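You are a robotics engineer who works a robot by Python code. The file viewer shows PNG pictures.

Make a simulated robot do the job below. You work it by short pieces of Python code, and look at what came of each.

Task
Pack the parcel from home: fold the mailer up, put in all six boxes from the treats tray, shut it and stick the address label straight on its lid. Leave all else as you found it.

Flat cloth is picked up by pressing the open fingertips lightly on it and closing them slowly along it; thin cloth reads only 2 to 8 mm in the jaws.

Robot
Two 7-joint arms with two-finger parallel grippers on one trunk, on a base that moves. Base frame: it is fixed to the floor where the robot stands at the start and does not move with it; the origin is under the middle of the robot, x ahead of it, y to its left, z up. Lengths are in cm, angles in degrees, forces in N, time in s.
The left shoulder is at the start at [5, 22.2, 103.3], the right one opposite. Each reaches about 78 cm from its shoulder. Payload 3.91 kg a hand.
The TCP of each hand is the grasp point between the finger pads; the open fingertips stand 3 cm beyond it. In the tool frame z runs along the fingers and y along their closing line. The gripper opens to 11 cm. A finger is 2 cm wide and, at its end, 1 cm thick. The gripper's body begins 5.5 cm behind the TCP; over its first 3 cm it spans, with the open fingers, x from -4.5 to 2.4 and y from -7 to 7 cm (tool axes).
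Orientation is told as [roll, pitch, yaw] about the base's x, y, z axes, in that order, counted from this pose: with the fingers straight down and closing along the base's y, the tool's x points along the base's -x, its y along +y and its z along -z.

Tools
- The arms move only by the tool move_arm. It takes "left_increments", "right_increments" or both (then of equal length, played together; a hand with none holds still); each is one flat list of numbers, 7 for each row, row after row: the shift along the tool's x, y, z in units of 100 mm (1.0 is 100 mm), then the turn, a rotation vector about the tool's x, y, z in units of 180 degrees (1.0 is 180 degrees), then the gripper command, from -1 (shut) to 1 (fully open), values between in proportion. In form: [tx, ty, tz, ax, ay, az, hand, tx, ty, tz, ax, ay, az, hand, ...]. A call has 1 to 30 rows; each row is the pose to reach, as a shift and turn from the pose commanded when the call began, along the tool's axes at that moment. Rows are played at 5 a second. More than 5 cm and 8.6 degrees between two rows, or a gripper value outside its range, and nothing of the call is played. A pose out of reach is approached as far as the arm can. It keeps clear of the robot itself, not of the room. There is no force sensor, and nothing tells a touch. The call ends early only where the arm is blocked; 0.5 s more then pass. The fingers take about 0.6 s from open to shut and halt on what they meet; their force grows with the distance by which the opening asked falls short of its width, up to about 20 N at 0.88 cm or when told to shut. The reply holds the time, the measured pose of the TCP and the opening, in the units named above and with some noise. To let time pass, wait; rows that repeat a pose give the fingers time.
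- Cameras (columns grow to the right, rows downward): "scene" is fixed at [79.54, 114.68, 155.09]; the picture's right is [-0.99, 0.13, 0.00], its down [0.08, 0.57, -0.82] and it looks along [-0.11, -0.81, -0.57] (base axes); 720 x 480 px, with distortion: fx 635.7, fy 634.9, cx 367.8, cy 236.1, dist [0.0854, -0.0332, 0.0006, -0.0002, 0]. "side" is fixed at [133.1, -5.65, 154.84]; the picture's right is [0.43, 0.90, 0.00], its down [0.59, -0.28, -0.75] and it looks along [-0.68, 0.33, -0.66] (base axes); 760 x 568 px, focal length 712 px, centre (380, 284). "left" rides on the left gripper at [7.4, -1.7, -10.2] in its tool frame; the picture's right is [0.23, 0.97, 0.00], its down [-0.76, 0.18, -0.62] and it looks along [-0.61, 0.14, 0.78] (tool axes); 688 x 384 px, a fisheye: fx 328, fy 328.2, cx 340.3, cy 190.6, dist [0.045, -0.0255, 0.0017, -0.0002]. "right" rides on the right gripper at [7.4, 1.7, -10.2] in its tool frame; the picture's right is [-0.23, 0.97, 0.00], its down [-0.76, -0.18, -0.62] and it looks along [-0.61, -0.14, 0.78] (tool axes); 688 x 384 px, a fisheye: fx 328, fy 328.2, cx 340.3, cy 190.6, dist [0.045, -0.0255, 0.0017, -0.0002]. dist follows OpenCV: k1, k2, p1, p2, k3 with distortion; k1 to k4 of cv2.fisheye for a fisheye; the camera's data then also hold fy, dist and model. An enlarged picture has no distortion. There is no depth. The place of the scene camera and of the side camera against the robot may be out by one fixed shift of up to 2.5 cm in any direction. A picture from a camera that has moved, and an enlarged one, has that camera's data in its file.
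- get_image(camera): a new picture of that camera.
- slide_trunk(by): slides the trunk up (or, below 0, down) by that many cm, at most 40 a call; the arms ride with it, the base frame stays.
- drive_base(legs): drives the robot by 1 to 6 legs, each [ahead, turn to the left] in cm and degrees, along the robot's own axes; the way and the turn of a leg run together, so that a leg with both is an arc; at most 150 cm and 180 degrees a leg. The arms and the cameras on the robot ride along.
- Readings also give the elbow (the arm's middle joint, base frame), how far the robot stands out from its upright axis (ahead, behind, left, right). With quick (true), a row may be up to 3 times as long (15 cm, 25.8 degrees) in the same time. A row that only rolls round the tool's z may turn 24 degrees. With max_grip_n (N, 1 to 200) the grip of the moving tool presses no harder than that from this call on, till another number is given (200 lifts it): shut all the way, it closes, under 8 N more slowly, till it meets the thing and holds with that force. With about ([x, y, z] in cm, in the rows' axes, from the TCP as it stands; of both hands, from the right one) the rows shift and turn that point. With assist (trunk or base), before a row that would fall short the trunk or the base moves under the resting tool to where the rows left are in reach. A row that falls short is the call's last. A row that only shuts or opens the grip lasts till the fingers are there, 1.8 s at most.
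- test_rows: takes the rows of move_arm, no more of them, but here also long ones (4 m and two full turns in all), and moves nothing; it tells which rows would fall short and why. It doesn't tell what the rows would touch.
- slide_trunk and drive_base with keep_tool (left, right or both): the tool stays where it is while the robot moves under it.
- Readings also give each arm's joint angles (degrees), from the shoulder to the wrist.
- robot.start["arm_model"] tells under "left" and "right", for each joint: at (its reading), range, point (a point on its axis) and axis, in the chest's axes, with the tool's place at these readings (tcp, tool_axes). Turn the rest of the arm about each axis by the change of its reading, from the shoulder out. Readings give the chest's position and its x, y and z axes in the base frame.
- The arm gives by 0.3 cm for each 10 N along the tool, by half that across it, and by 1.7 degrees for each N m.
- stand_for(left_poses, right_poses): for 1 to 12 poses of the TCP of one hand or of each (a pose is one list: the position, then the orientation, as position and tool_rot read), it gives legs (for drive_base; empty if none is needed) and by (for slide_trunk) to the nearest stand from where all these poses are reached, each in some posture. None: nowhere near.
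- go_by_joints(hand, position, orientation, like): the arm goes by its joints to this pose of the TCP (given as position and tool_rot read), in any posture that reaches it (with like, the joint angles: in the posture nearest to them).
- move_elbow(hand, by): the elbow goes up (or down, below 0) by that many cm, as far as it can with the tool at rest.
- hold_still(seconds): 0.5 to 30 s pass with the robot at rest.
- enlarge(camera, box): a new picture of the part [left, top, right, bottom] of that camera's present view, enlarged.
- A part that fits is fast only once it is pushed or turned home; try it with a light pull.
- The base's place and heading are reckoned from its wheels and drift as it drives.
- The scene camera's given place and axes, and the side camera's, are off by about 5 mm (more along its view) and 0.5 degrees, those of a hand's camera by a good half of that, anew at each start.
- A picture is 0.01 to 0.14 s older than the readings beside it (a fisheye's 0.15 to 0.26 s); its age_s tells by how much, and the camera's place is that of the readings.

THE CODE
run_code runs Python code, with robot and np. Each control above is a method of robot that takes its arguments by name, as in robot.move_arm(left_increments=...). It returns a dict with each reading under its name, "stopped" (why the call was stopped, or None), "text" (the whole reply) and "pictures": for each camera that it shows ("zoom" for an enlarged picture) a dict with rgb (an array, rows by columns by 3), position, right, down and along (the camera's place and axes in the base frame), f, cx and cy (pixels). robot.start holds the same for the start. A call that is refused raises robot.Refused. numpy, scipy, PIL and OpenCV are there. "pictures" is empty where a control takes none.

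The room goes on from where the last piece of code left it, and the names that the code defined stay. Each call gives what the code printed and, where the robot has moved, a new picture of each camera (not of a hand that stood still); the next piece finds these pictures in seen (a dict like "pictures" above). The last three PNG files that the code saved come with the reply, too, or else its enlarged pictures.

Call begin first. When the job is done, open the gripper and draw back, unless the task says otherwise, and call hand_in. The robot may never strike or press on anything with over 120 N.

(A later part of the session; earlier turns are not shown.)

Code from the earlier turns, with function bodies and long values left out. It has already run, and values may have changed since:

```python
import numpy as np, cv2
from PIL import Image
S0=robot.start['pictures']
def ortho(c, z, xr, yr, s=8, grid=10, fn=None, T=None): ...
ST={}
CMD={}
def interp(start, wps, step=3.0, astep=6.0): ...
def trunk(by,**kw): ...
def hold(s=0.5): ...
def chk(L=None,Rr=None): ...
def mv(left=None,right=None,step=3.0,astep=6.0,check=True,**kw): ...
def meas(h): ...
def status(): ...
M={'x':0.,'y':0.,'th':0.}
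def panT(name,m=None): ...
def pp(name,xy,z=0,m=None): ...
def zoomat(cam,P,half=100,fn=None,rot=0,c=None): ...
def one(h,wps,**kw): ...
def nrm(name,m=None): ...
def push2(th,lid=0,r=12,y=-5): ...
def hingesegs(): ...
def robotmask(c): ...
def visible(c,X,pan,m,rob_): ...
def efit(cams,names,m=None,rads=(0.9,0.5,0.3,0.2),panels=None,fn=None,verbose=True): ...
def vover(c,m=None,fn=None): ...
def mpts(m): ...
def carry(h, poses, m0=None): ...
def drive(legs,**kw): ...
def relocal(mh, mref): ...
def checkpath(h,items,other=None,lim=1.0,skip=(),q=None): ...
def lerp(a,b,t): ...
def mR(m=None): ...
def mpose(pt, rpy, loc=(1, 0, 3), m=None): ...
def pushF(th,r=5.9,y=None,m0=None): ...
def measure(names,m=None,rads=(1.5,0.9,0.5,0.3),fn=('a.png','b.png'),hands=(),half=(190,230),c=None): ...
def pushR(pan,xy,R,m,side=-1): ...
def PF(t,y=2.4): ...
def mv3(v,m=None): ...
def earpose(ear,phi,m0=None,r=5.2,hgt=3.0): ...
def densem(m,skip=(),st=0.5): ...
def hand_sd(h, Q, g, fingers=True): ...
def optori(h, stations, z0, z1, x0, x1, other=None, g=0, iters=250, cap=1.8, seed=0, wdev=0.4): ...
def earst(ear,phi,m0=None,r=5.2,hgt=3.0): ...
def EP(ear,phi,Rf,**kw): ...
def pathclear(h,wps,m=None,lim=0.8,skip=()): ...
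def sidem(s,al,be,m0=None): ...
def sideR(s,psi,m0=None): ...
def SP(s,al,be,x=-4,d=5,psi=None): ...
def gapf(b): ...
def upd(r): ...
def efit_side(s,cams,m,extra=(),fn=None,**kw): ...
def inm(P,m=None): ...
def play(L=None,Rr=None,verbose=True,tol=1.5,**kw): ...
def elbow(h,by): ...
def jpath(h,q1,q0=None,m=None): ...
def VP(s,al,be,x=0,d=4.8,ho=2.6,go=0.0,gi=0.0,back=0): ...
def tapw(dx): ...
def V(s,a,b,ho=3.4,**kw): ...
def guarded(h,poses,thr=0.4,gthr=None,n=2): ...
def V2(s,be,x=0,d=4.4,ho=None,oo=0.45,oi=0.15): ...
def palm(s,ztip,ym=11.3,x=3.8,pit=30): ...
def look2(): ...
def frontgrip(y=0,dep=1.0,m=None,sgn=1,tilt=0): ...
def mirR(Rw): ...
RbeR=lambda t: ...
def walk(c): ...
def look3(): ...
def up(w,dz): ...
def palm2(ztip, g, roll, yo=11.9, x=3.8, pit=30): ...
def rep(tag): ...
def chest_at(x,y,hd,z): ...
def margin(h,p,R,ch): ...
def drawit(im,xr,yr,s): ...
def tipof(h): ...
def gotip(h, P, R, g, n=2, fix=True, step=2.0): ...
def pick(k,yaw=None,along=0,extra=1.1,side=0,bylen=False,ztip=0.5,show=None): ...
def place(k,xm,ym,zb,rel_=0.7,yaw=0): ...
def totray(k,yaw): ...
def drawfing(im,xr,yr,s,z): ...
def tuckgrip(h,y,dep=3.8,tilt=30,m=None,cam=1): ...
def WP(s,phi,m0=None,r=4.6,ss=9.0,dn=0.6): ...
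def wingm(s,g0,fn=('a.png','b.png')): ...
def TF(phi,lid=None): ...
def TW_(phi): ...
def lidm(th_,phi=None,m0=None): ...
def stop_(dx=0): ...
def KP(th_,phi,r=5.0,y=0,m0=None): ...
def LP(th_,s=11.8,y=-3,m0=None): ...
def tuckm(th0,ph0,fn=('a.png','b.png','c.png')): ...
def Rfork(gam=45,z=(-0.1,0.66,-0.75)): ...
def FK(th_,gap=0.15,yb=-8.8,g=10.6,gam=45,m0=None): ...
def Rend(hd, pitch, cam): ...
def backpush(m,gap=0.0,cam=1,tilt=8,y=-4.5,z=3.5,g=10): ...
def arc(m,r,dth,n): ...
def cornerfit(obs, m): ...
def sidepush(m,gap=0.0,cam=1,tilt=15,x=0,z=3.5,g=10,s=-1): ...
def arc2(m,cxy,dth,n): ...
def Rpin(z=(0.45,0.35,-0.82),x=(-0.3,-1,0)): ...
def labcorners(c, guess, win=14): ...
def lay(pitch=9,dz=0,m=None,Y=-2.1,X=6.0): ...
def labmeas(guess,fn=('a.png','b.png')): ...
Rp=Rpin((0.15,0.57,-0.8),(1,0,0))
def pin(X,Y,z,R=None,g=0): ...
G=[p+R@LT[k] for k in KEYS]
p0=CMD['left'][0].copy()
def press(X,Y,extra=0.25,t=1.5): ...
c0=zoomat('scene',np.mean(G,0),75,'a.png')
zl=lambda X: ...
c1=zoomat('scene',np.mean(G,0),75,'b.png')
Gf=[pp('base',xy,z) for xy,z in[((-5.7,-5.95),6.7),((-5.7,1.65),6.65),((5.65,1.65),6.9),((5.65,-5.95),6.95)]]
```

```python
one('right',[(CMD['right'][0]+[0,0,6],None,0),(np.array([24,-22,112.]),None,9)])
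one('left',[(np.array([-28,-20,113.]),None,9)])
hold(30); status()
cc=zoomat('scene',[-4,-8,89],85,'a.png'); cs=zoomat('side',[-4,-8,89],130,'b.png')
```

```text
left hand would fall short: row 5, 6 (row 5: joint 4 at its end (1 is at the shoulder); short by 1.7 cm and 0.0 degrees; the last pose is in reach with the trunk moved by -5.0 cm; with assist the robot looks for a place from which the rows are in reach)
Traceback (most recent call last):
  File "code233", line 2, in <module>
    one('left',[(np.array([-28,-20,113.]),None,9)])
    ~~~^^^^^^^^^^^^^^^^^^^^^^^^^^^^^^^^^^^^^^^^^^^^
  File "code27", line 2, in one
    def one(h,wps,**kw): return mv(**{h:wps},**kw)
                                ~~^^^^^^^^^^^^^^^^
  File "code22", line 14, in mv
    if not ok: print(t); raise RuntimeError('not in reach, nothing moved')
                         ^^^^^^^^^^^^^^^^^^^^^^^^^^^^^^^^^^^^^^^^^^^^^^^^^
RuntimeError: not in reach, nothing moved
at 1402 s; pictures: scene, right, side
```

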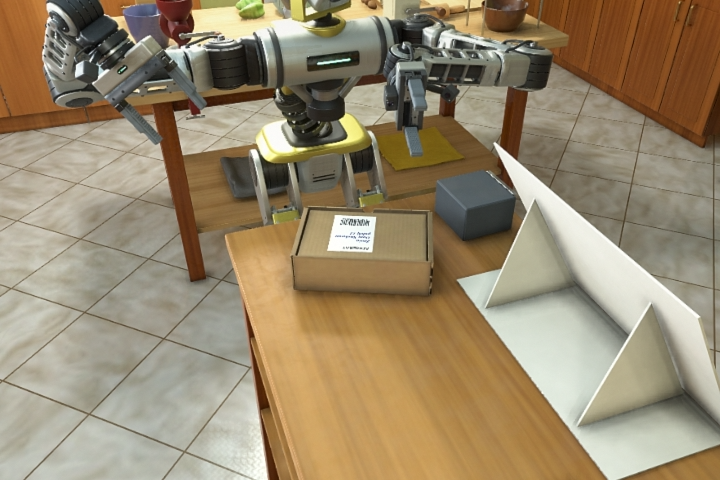

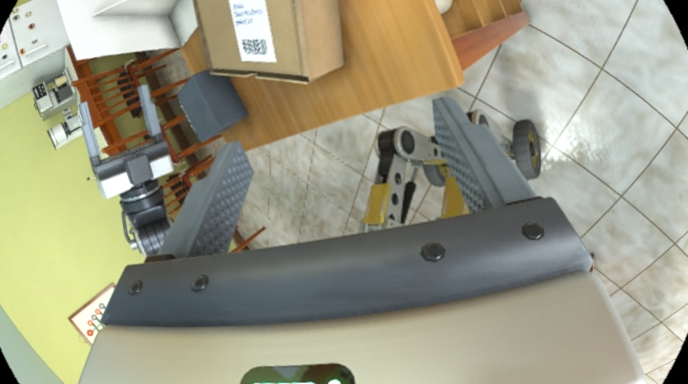

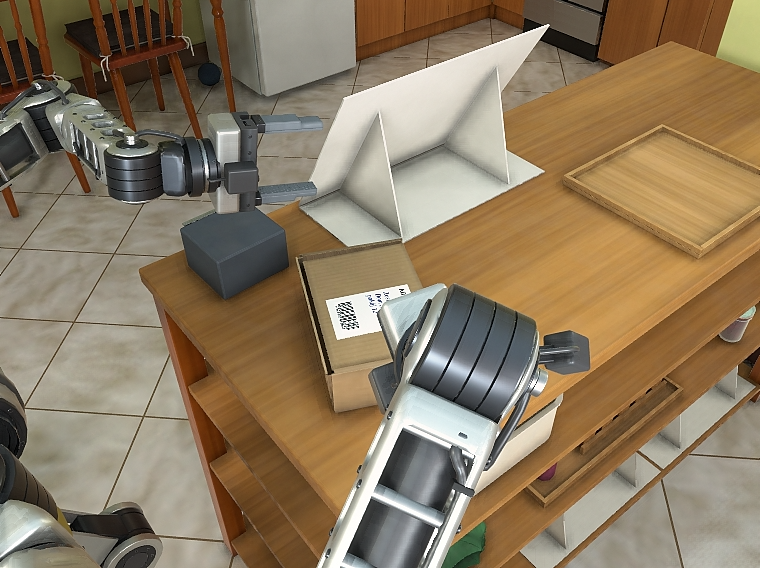

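```python
one('right',[(np.array([26,-32,112.]),None,9)],check=True) if chk(None,interp(CMD['right'],[(np.array([26,-32,112.]),None,9)],3,6))[0] else print('right stays')
trunk(10); hold(30); status()
cc=zoomat('scene',[-4,-8,89],85,'a.png'); cs=zoomat('side',[-4,-8,89],130,'b.png')
m2=dict(M,x=-4.3,y=-8.0,th=66.5)
Image.fromarray(ortho(cc,6.75,(-11,11),(-15,15),s=26,grid=0,T=panT('base',m2))).save('c.png')
```

```text
stopped None chest [71.77, -30.24, 116.77] [-41.1, 7.1]
left p [-14.72  -9.3  119.35] rpy [ 81.2  -0.3 -13.7] open 8.06 err [0.04 0.05 0.04] J [91.1, 30.1, -79.4, 122.5, 17.7, -79.9, -10.6] elb [-47. -29. 118.]
right p [ 26.02 -31.67 121.85] rpy [ -35.9    7.2 -108.1] open 8.99 err [-0.   -0.02  0.04] J [101.8, 100.0, -56.2, 109.8, 132.2, -103.9, -134.6] elb [ 40. -57. 117.]
base [-11.54 -59.55  91.17] chest z 116.77 t 1435.2
at 1435 s; pictures: scene, right, left, side, a.png, b.png, c.png
```

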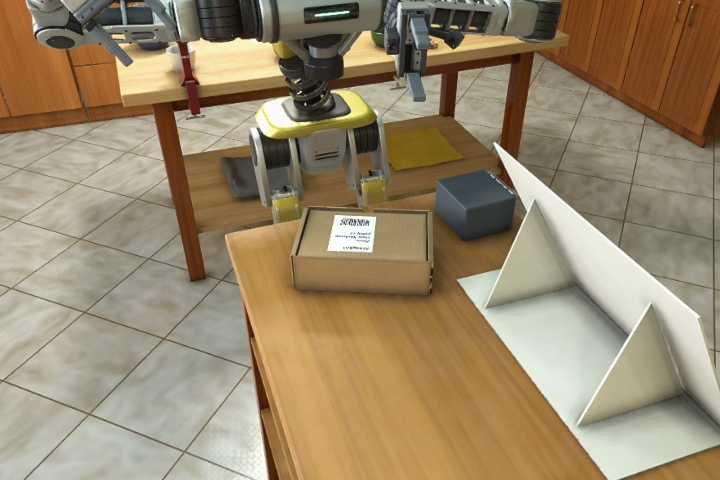

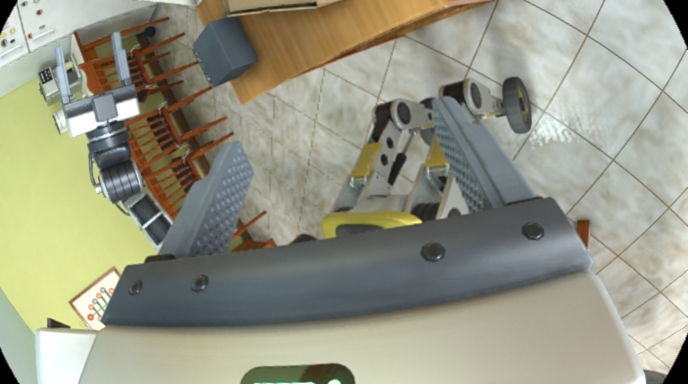

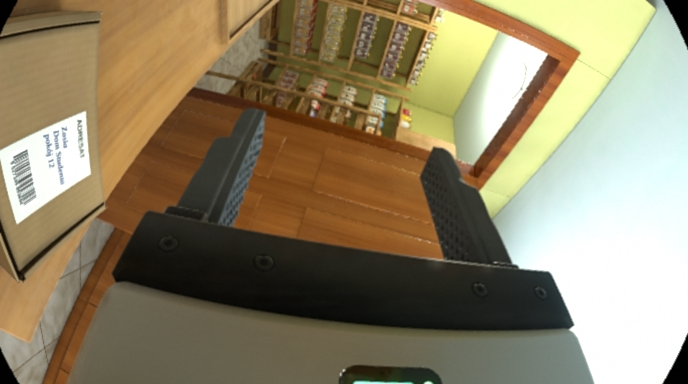

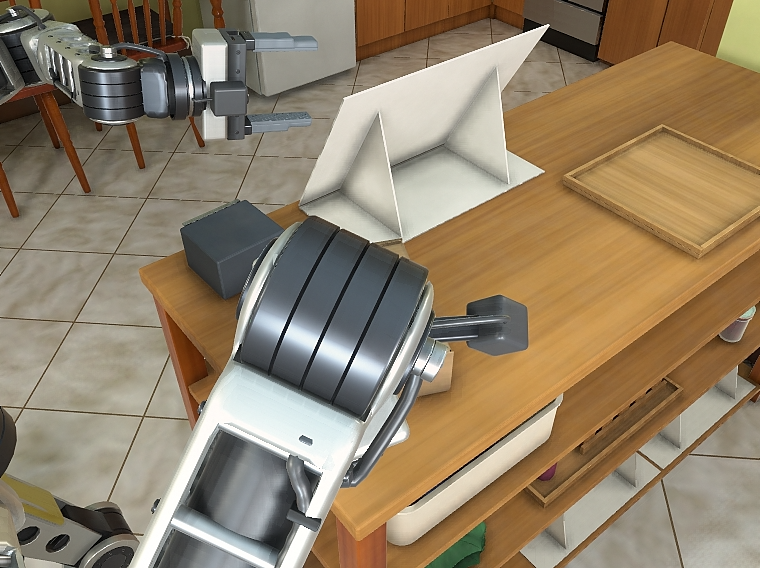

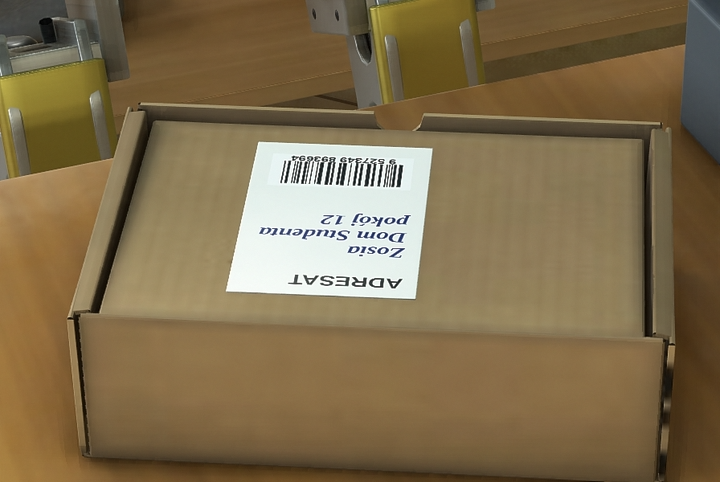

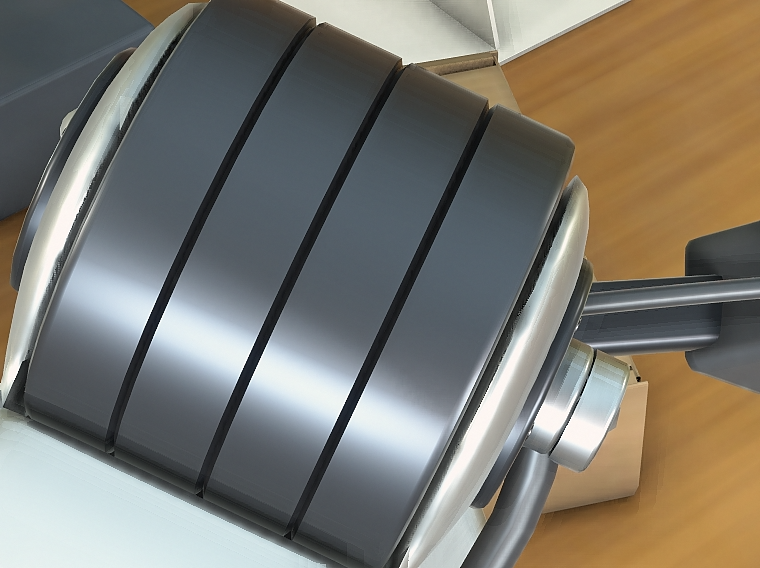

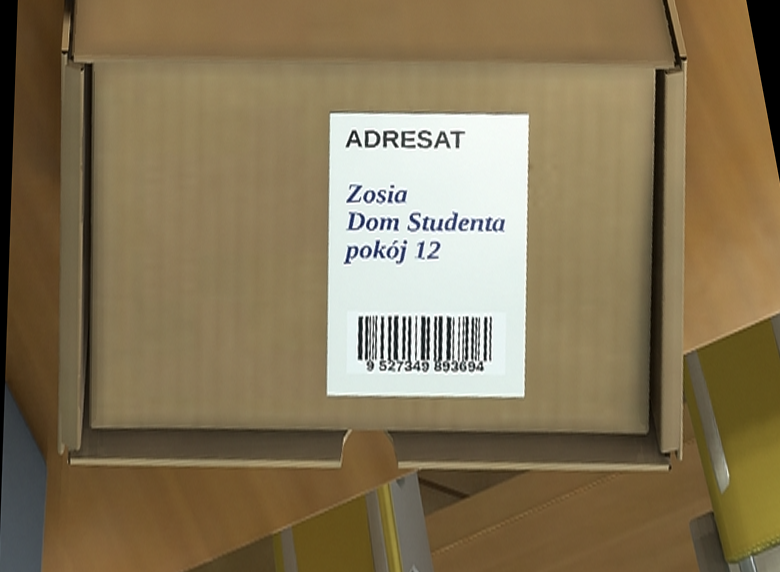

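```python
for cam,fn in(('scene','a.png'),('side','b.png')):
    a=S0[cam]['rgb']; b=robot.get_image(camera=cam)['pictures'][cam]['rgb']
    d=np.clip(np.abs(cv2.GaussianBlur(a,(0,0),1).astype(int)-cv2.GaussianBlur(b,(0,0),1).astype(int))*3,0,255).astype(np.uint8)
    Image.fromarray(np.hstack([a,d])).save(fn)
```

```text
at 1435 s; pictures: a.png, b.png
```

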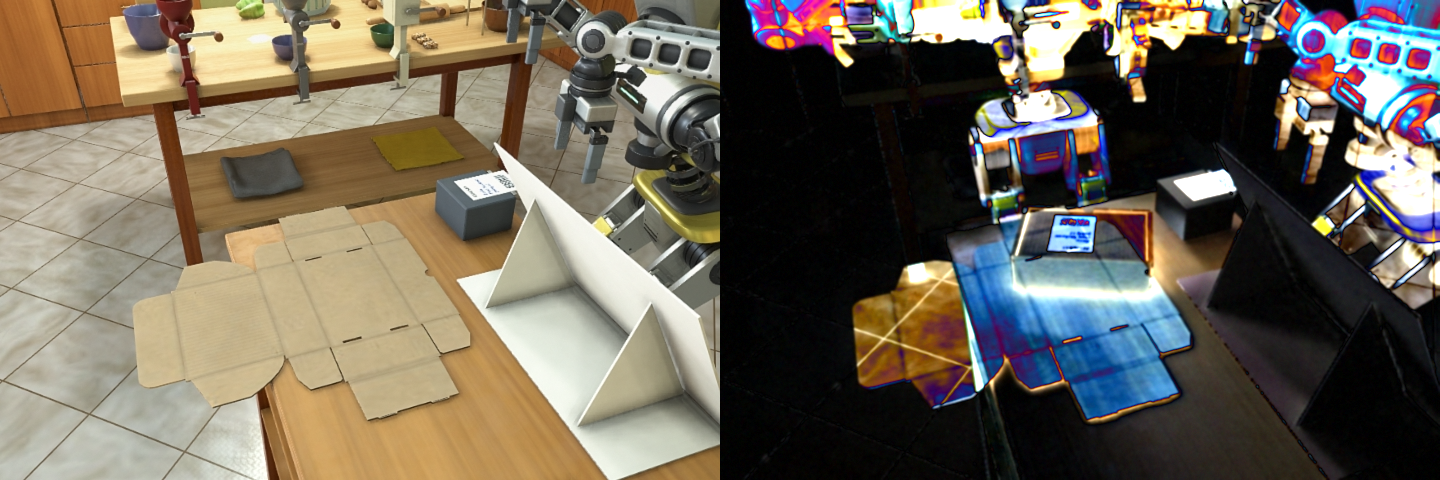

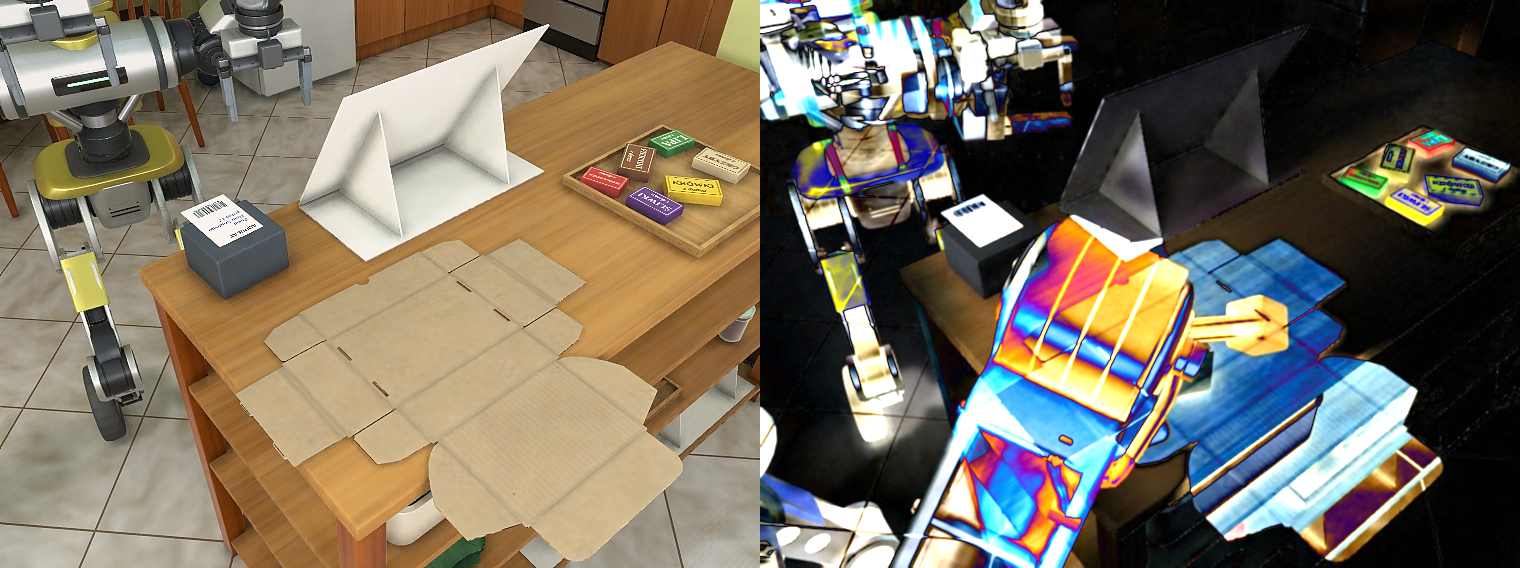

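```python
mv(left=[(CMD['left'][0],None,11,3)],right=[(CMD['right'][0],None,11,3)],check=False); hold(5); status()
zoomat('scene',[-4,-8,89],85,'a.png')
```

```text
left p [-14.72  -9.3  119.35] rpy [ 81.2  -0.3 -13.7] open 10.98 err [0.04 0.05 0.04] J [91.1, 30.1, -79.4, 122.5, 17.7, -79.9, -10.6] elb [-47. -29. 118.]
right p [ 26.02 -31.67 121.85] rpy [ -35.9    7.2 -108.1] open 11.0 err [-0.   -0.02  0.04] J [101.8, 100.0, -56.2, 109.8, 132.2, -103.9, -134.6] elb [ 40. -57. 117.]
base [-11.54 -59.55  91.17] chest z 116.77 t 1441.6
at 1442 s; pictures: scene, right, left, side, a.png
```

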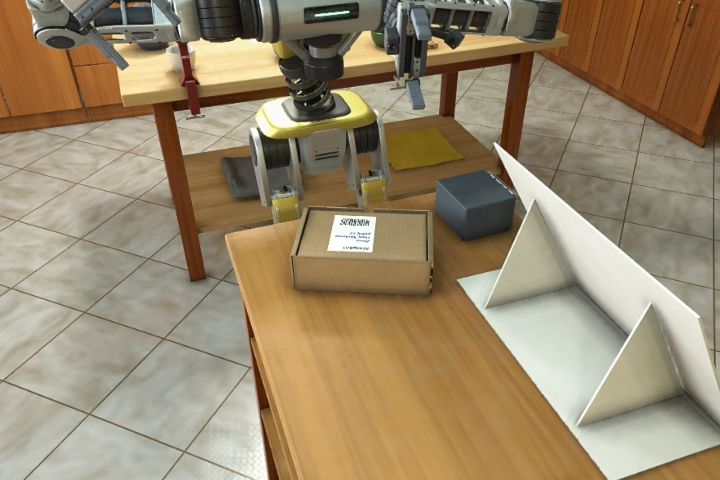

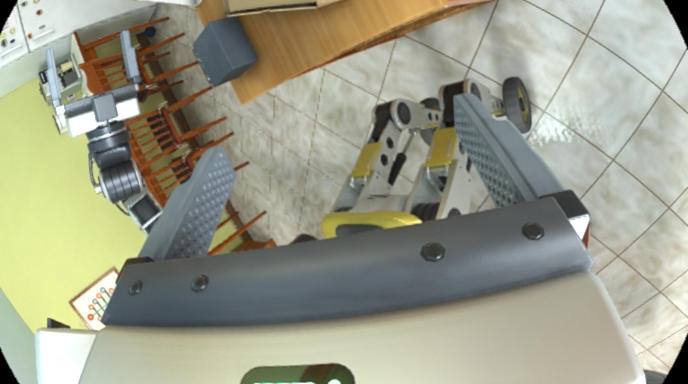

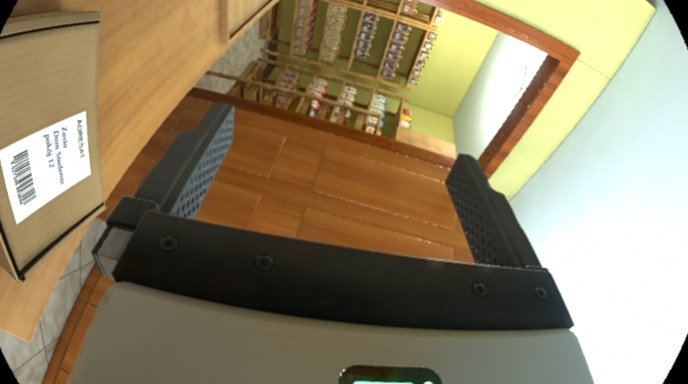

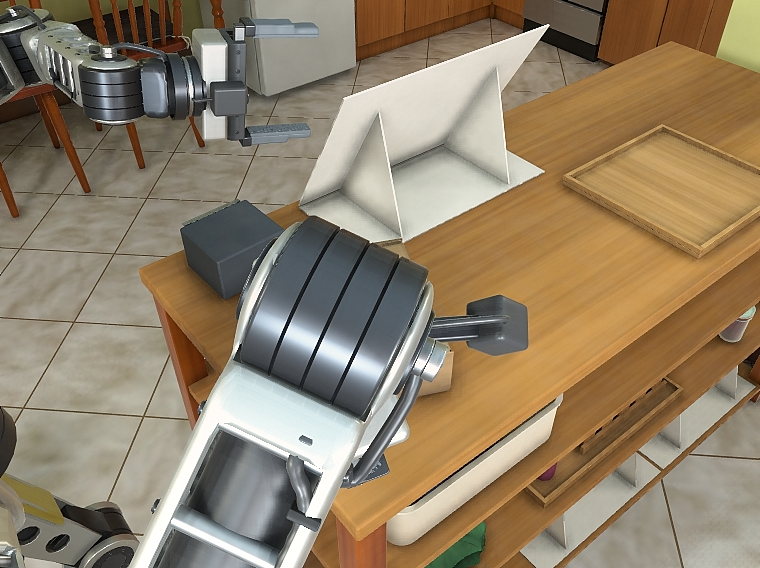

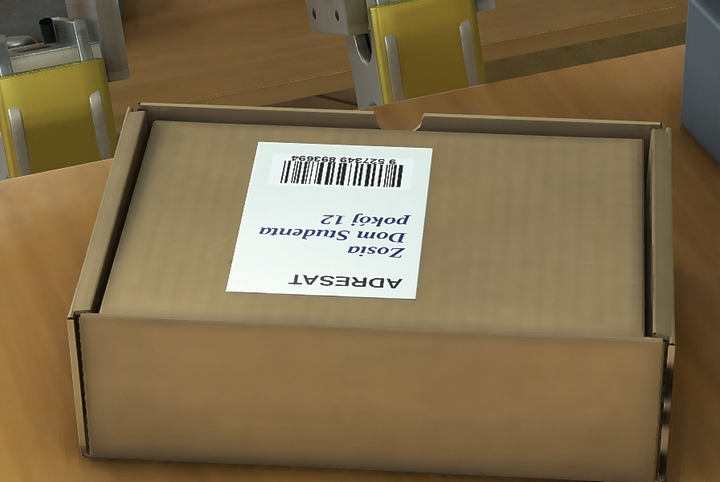

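Request:
hand_in()

```text
Handed in.
```

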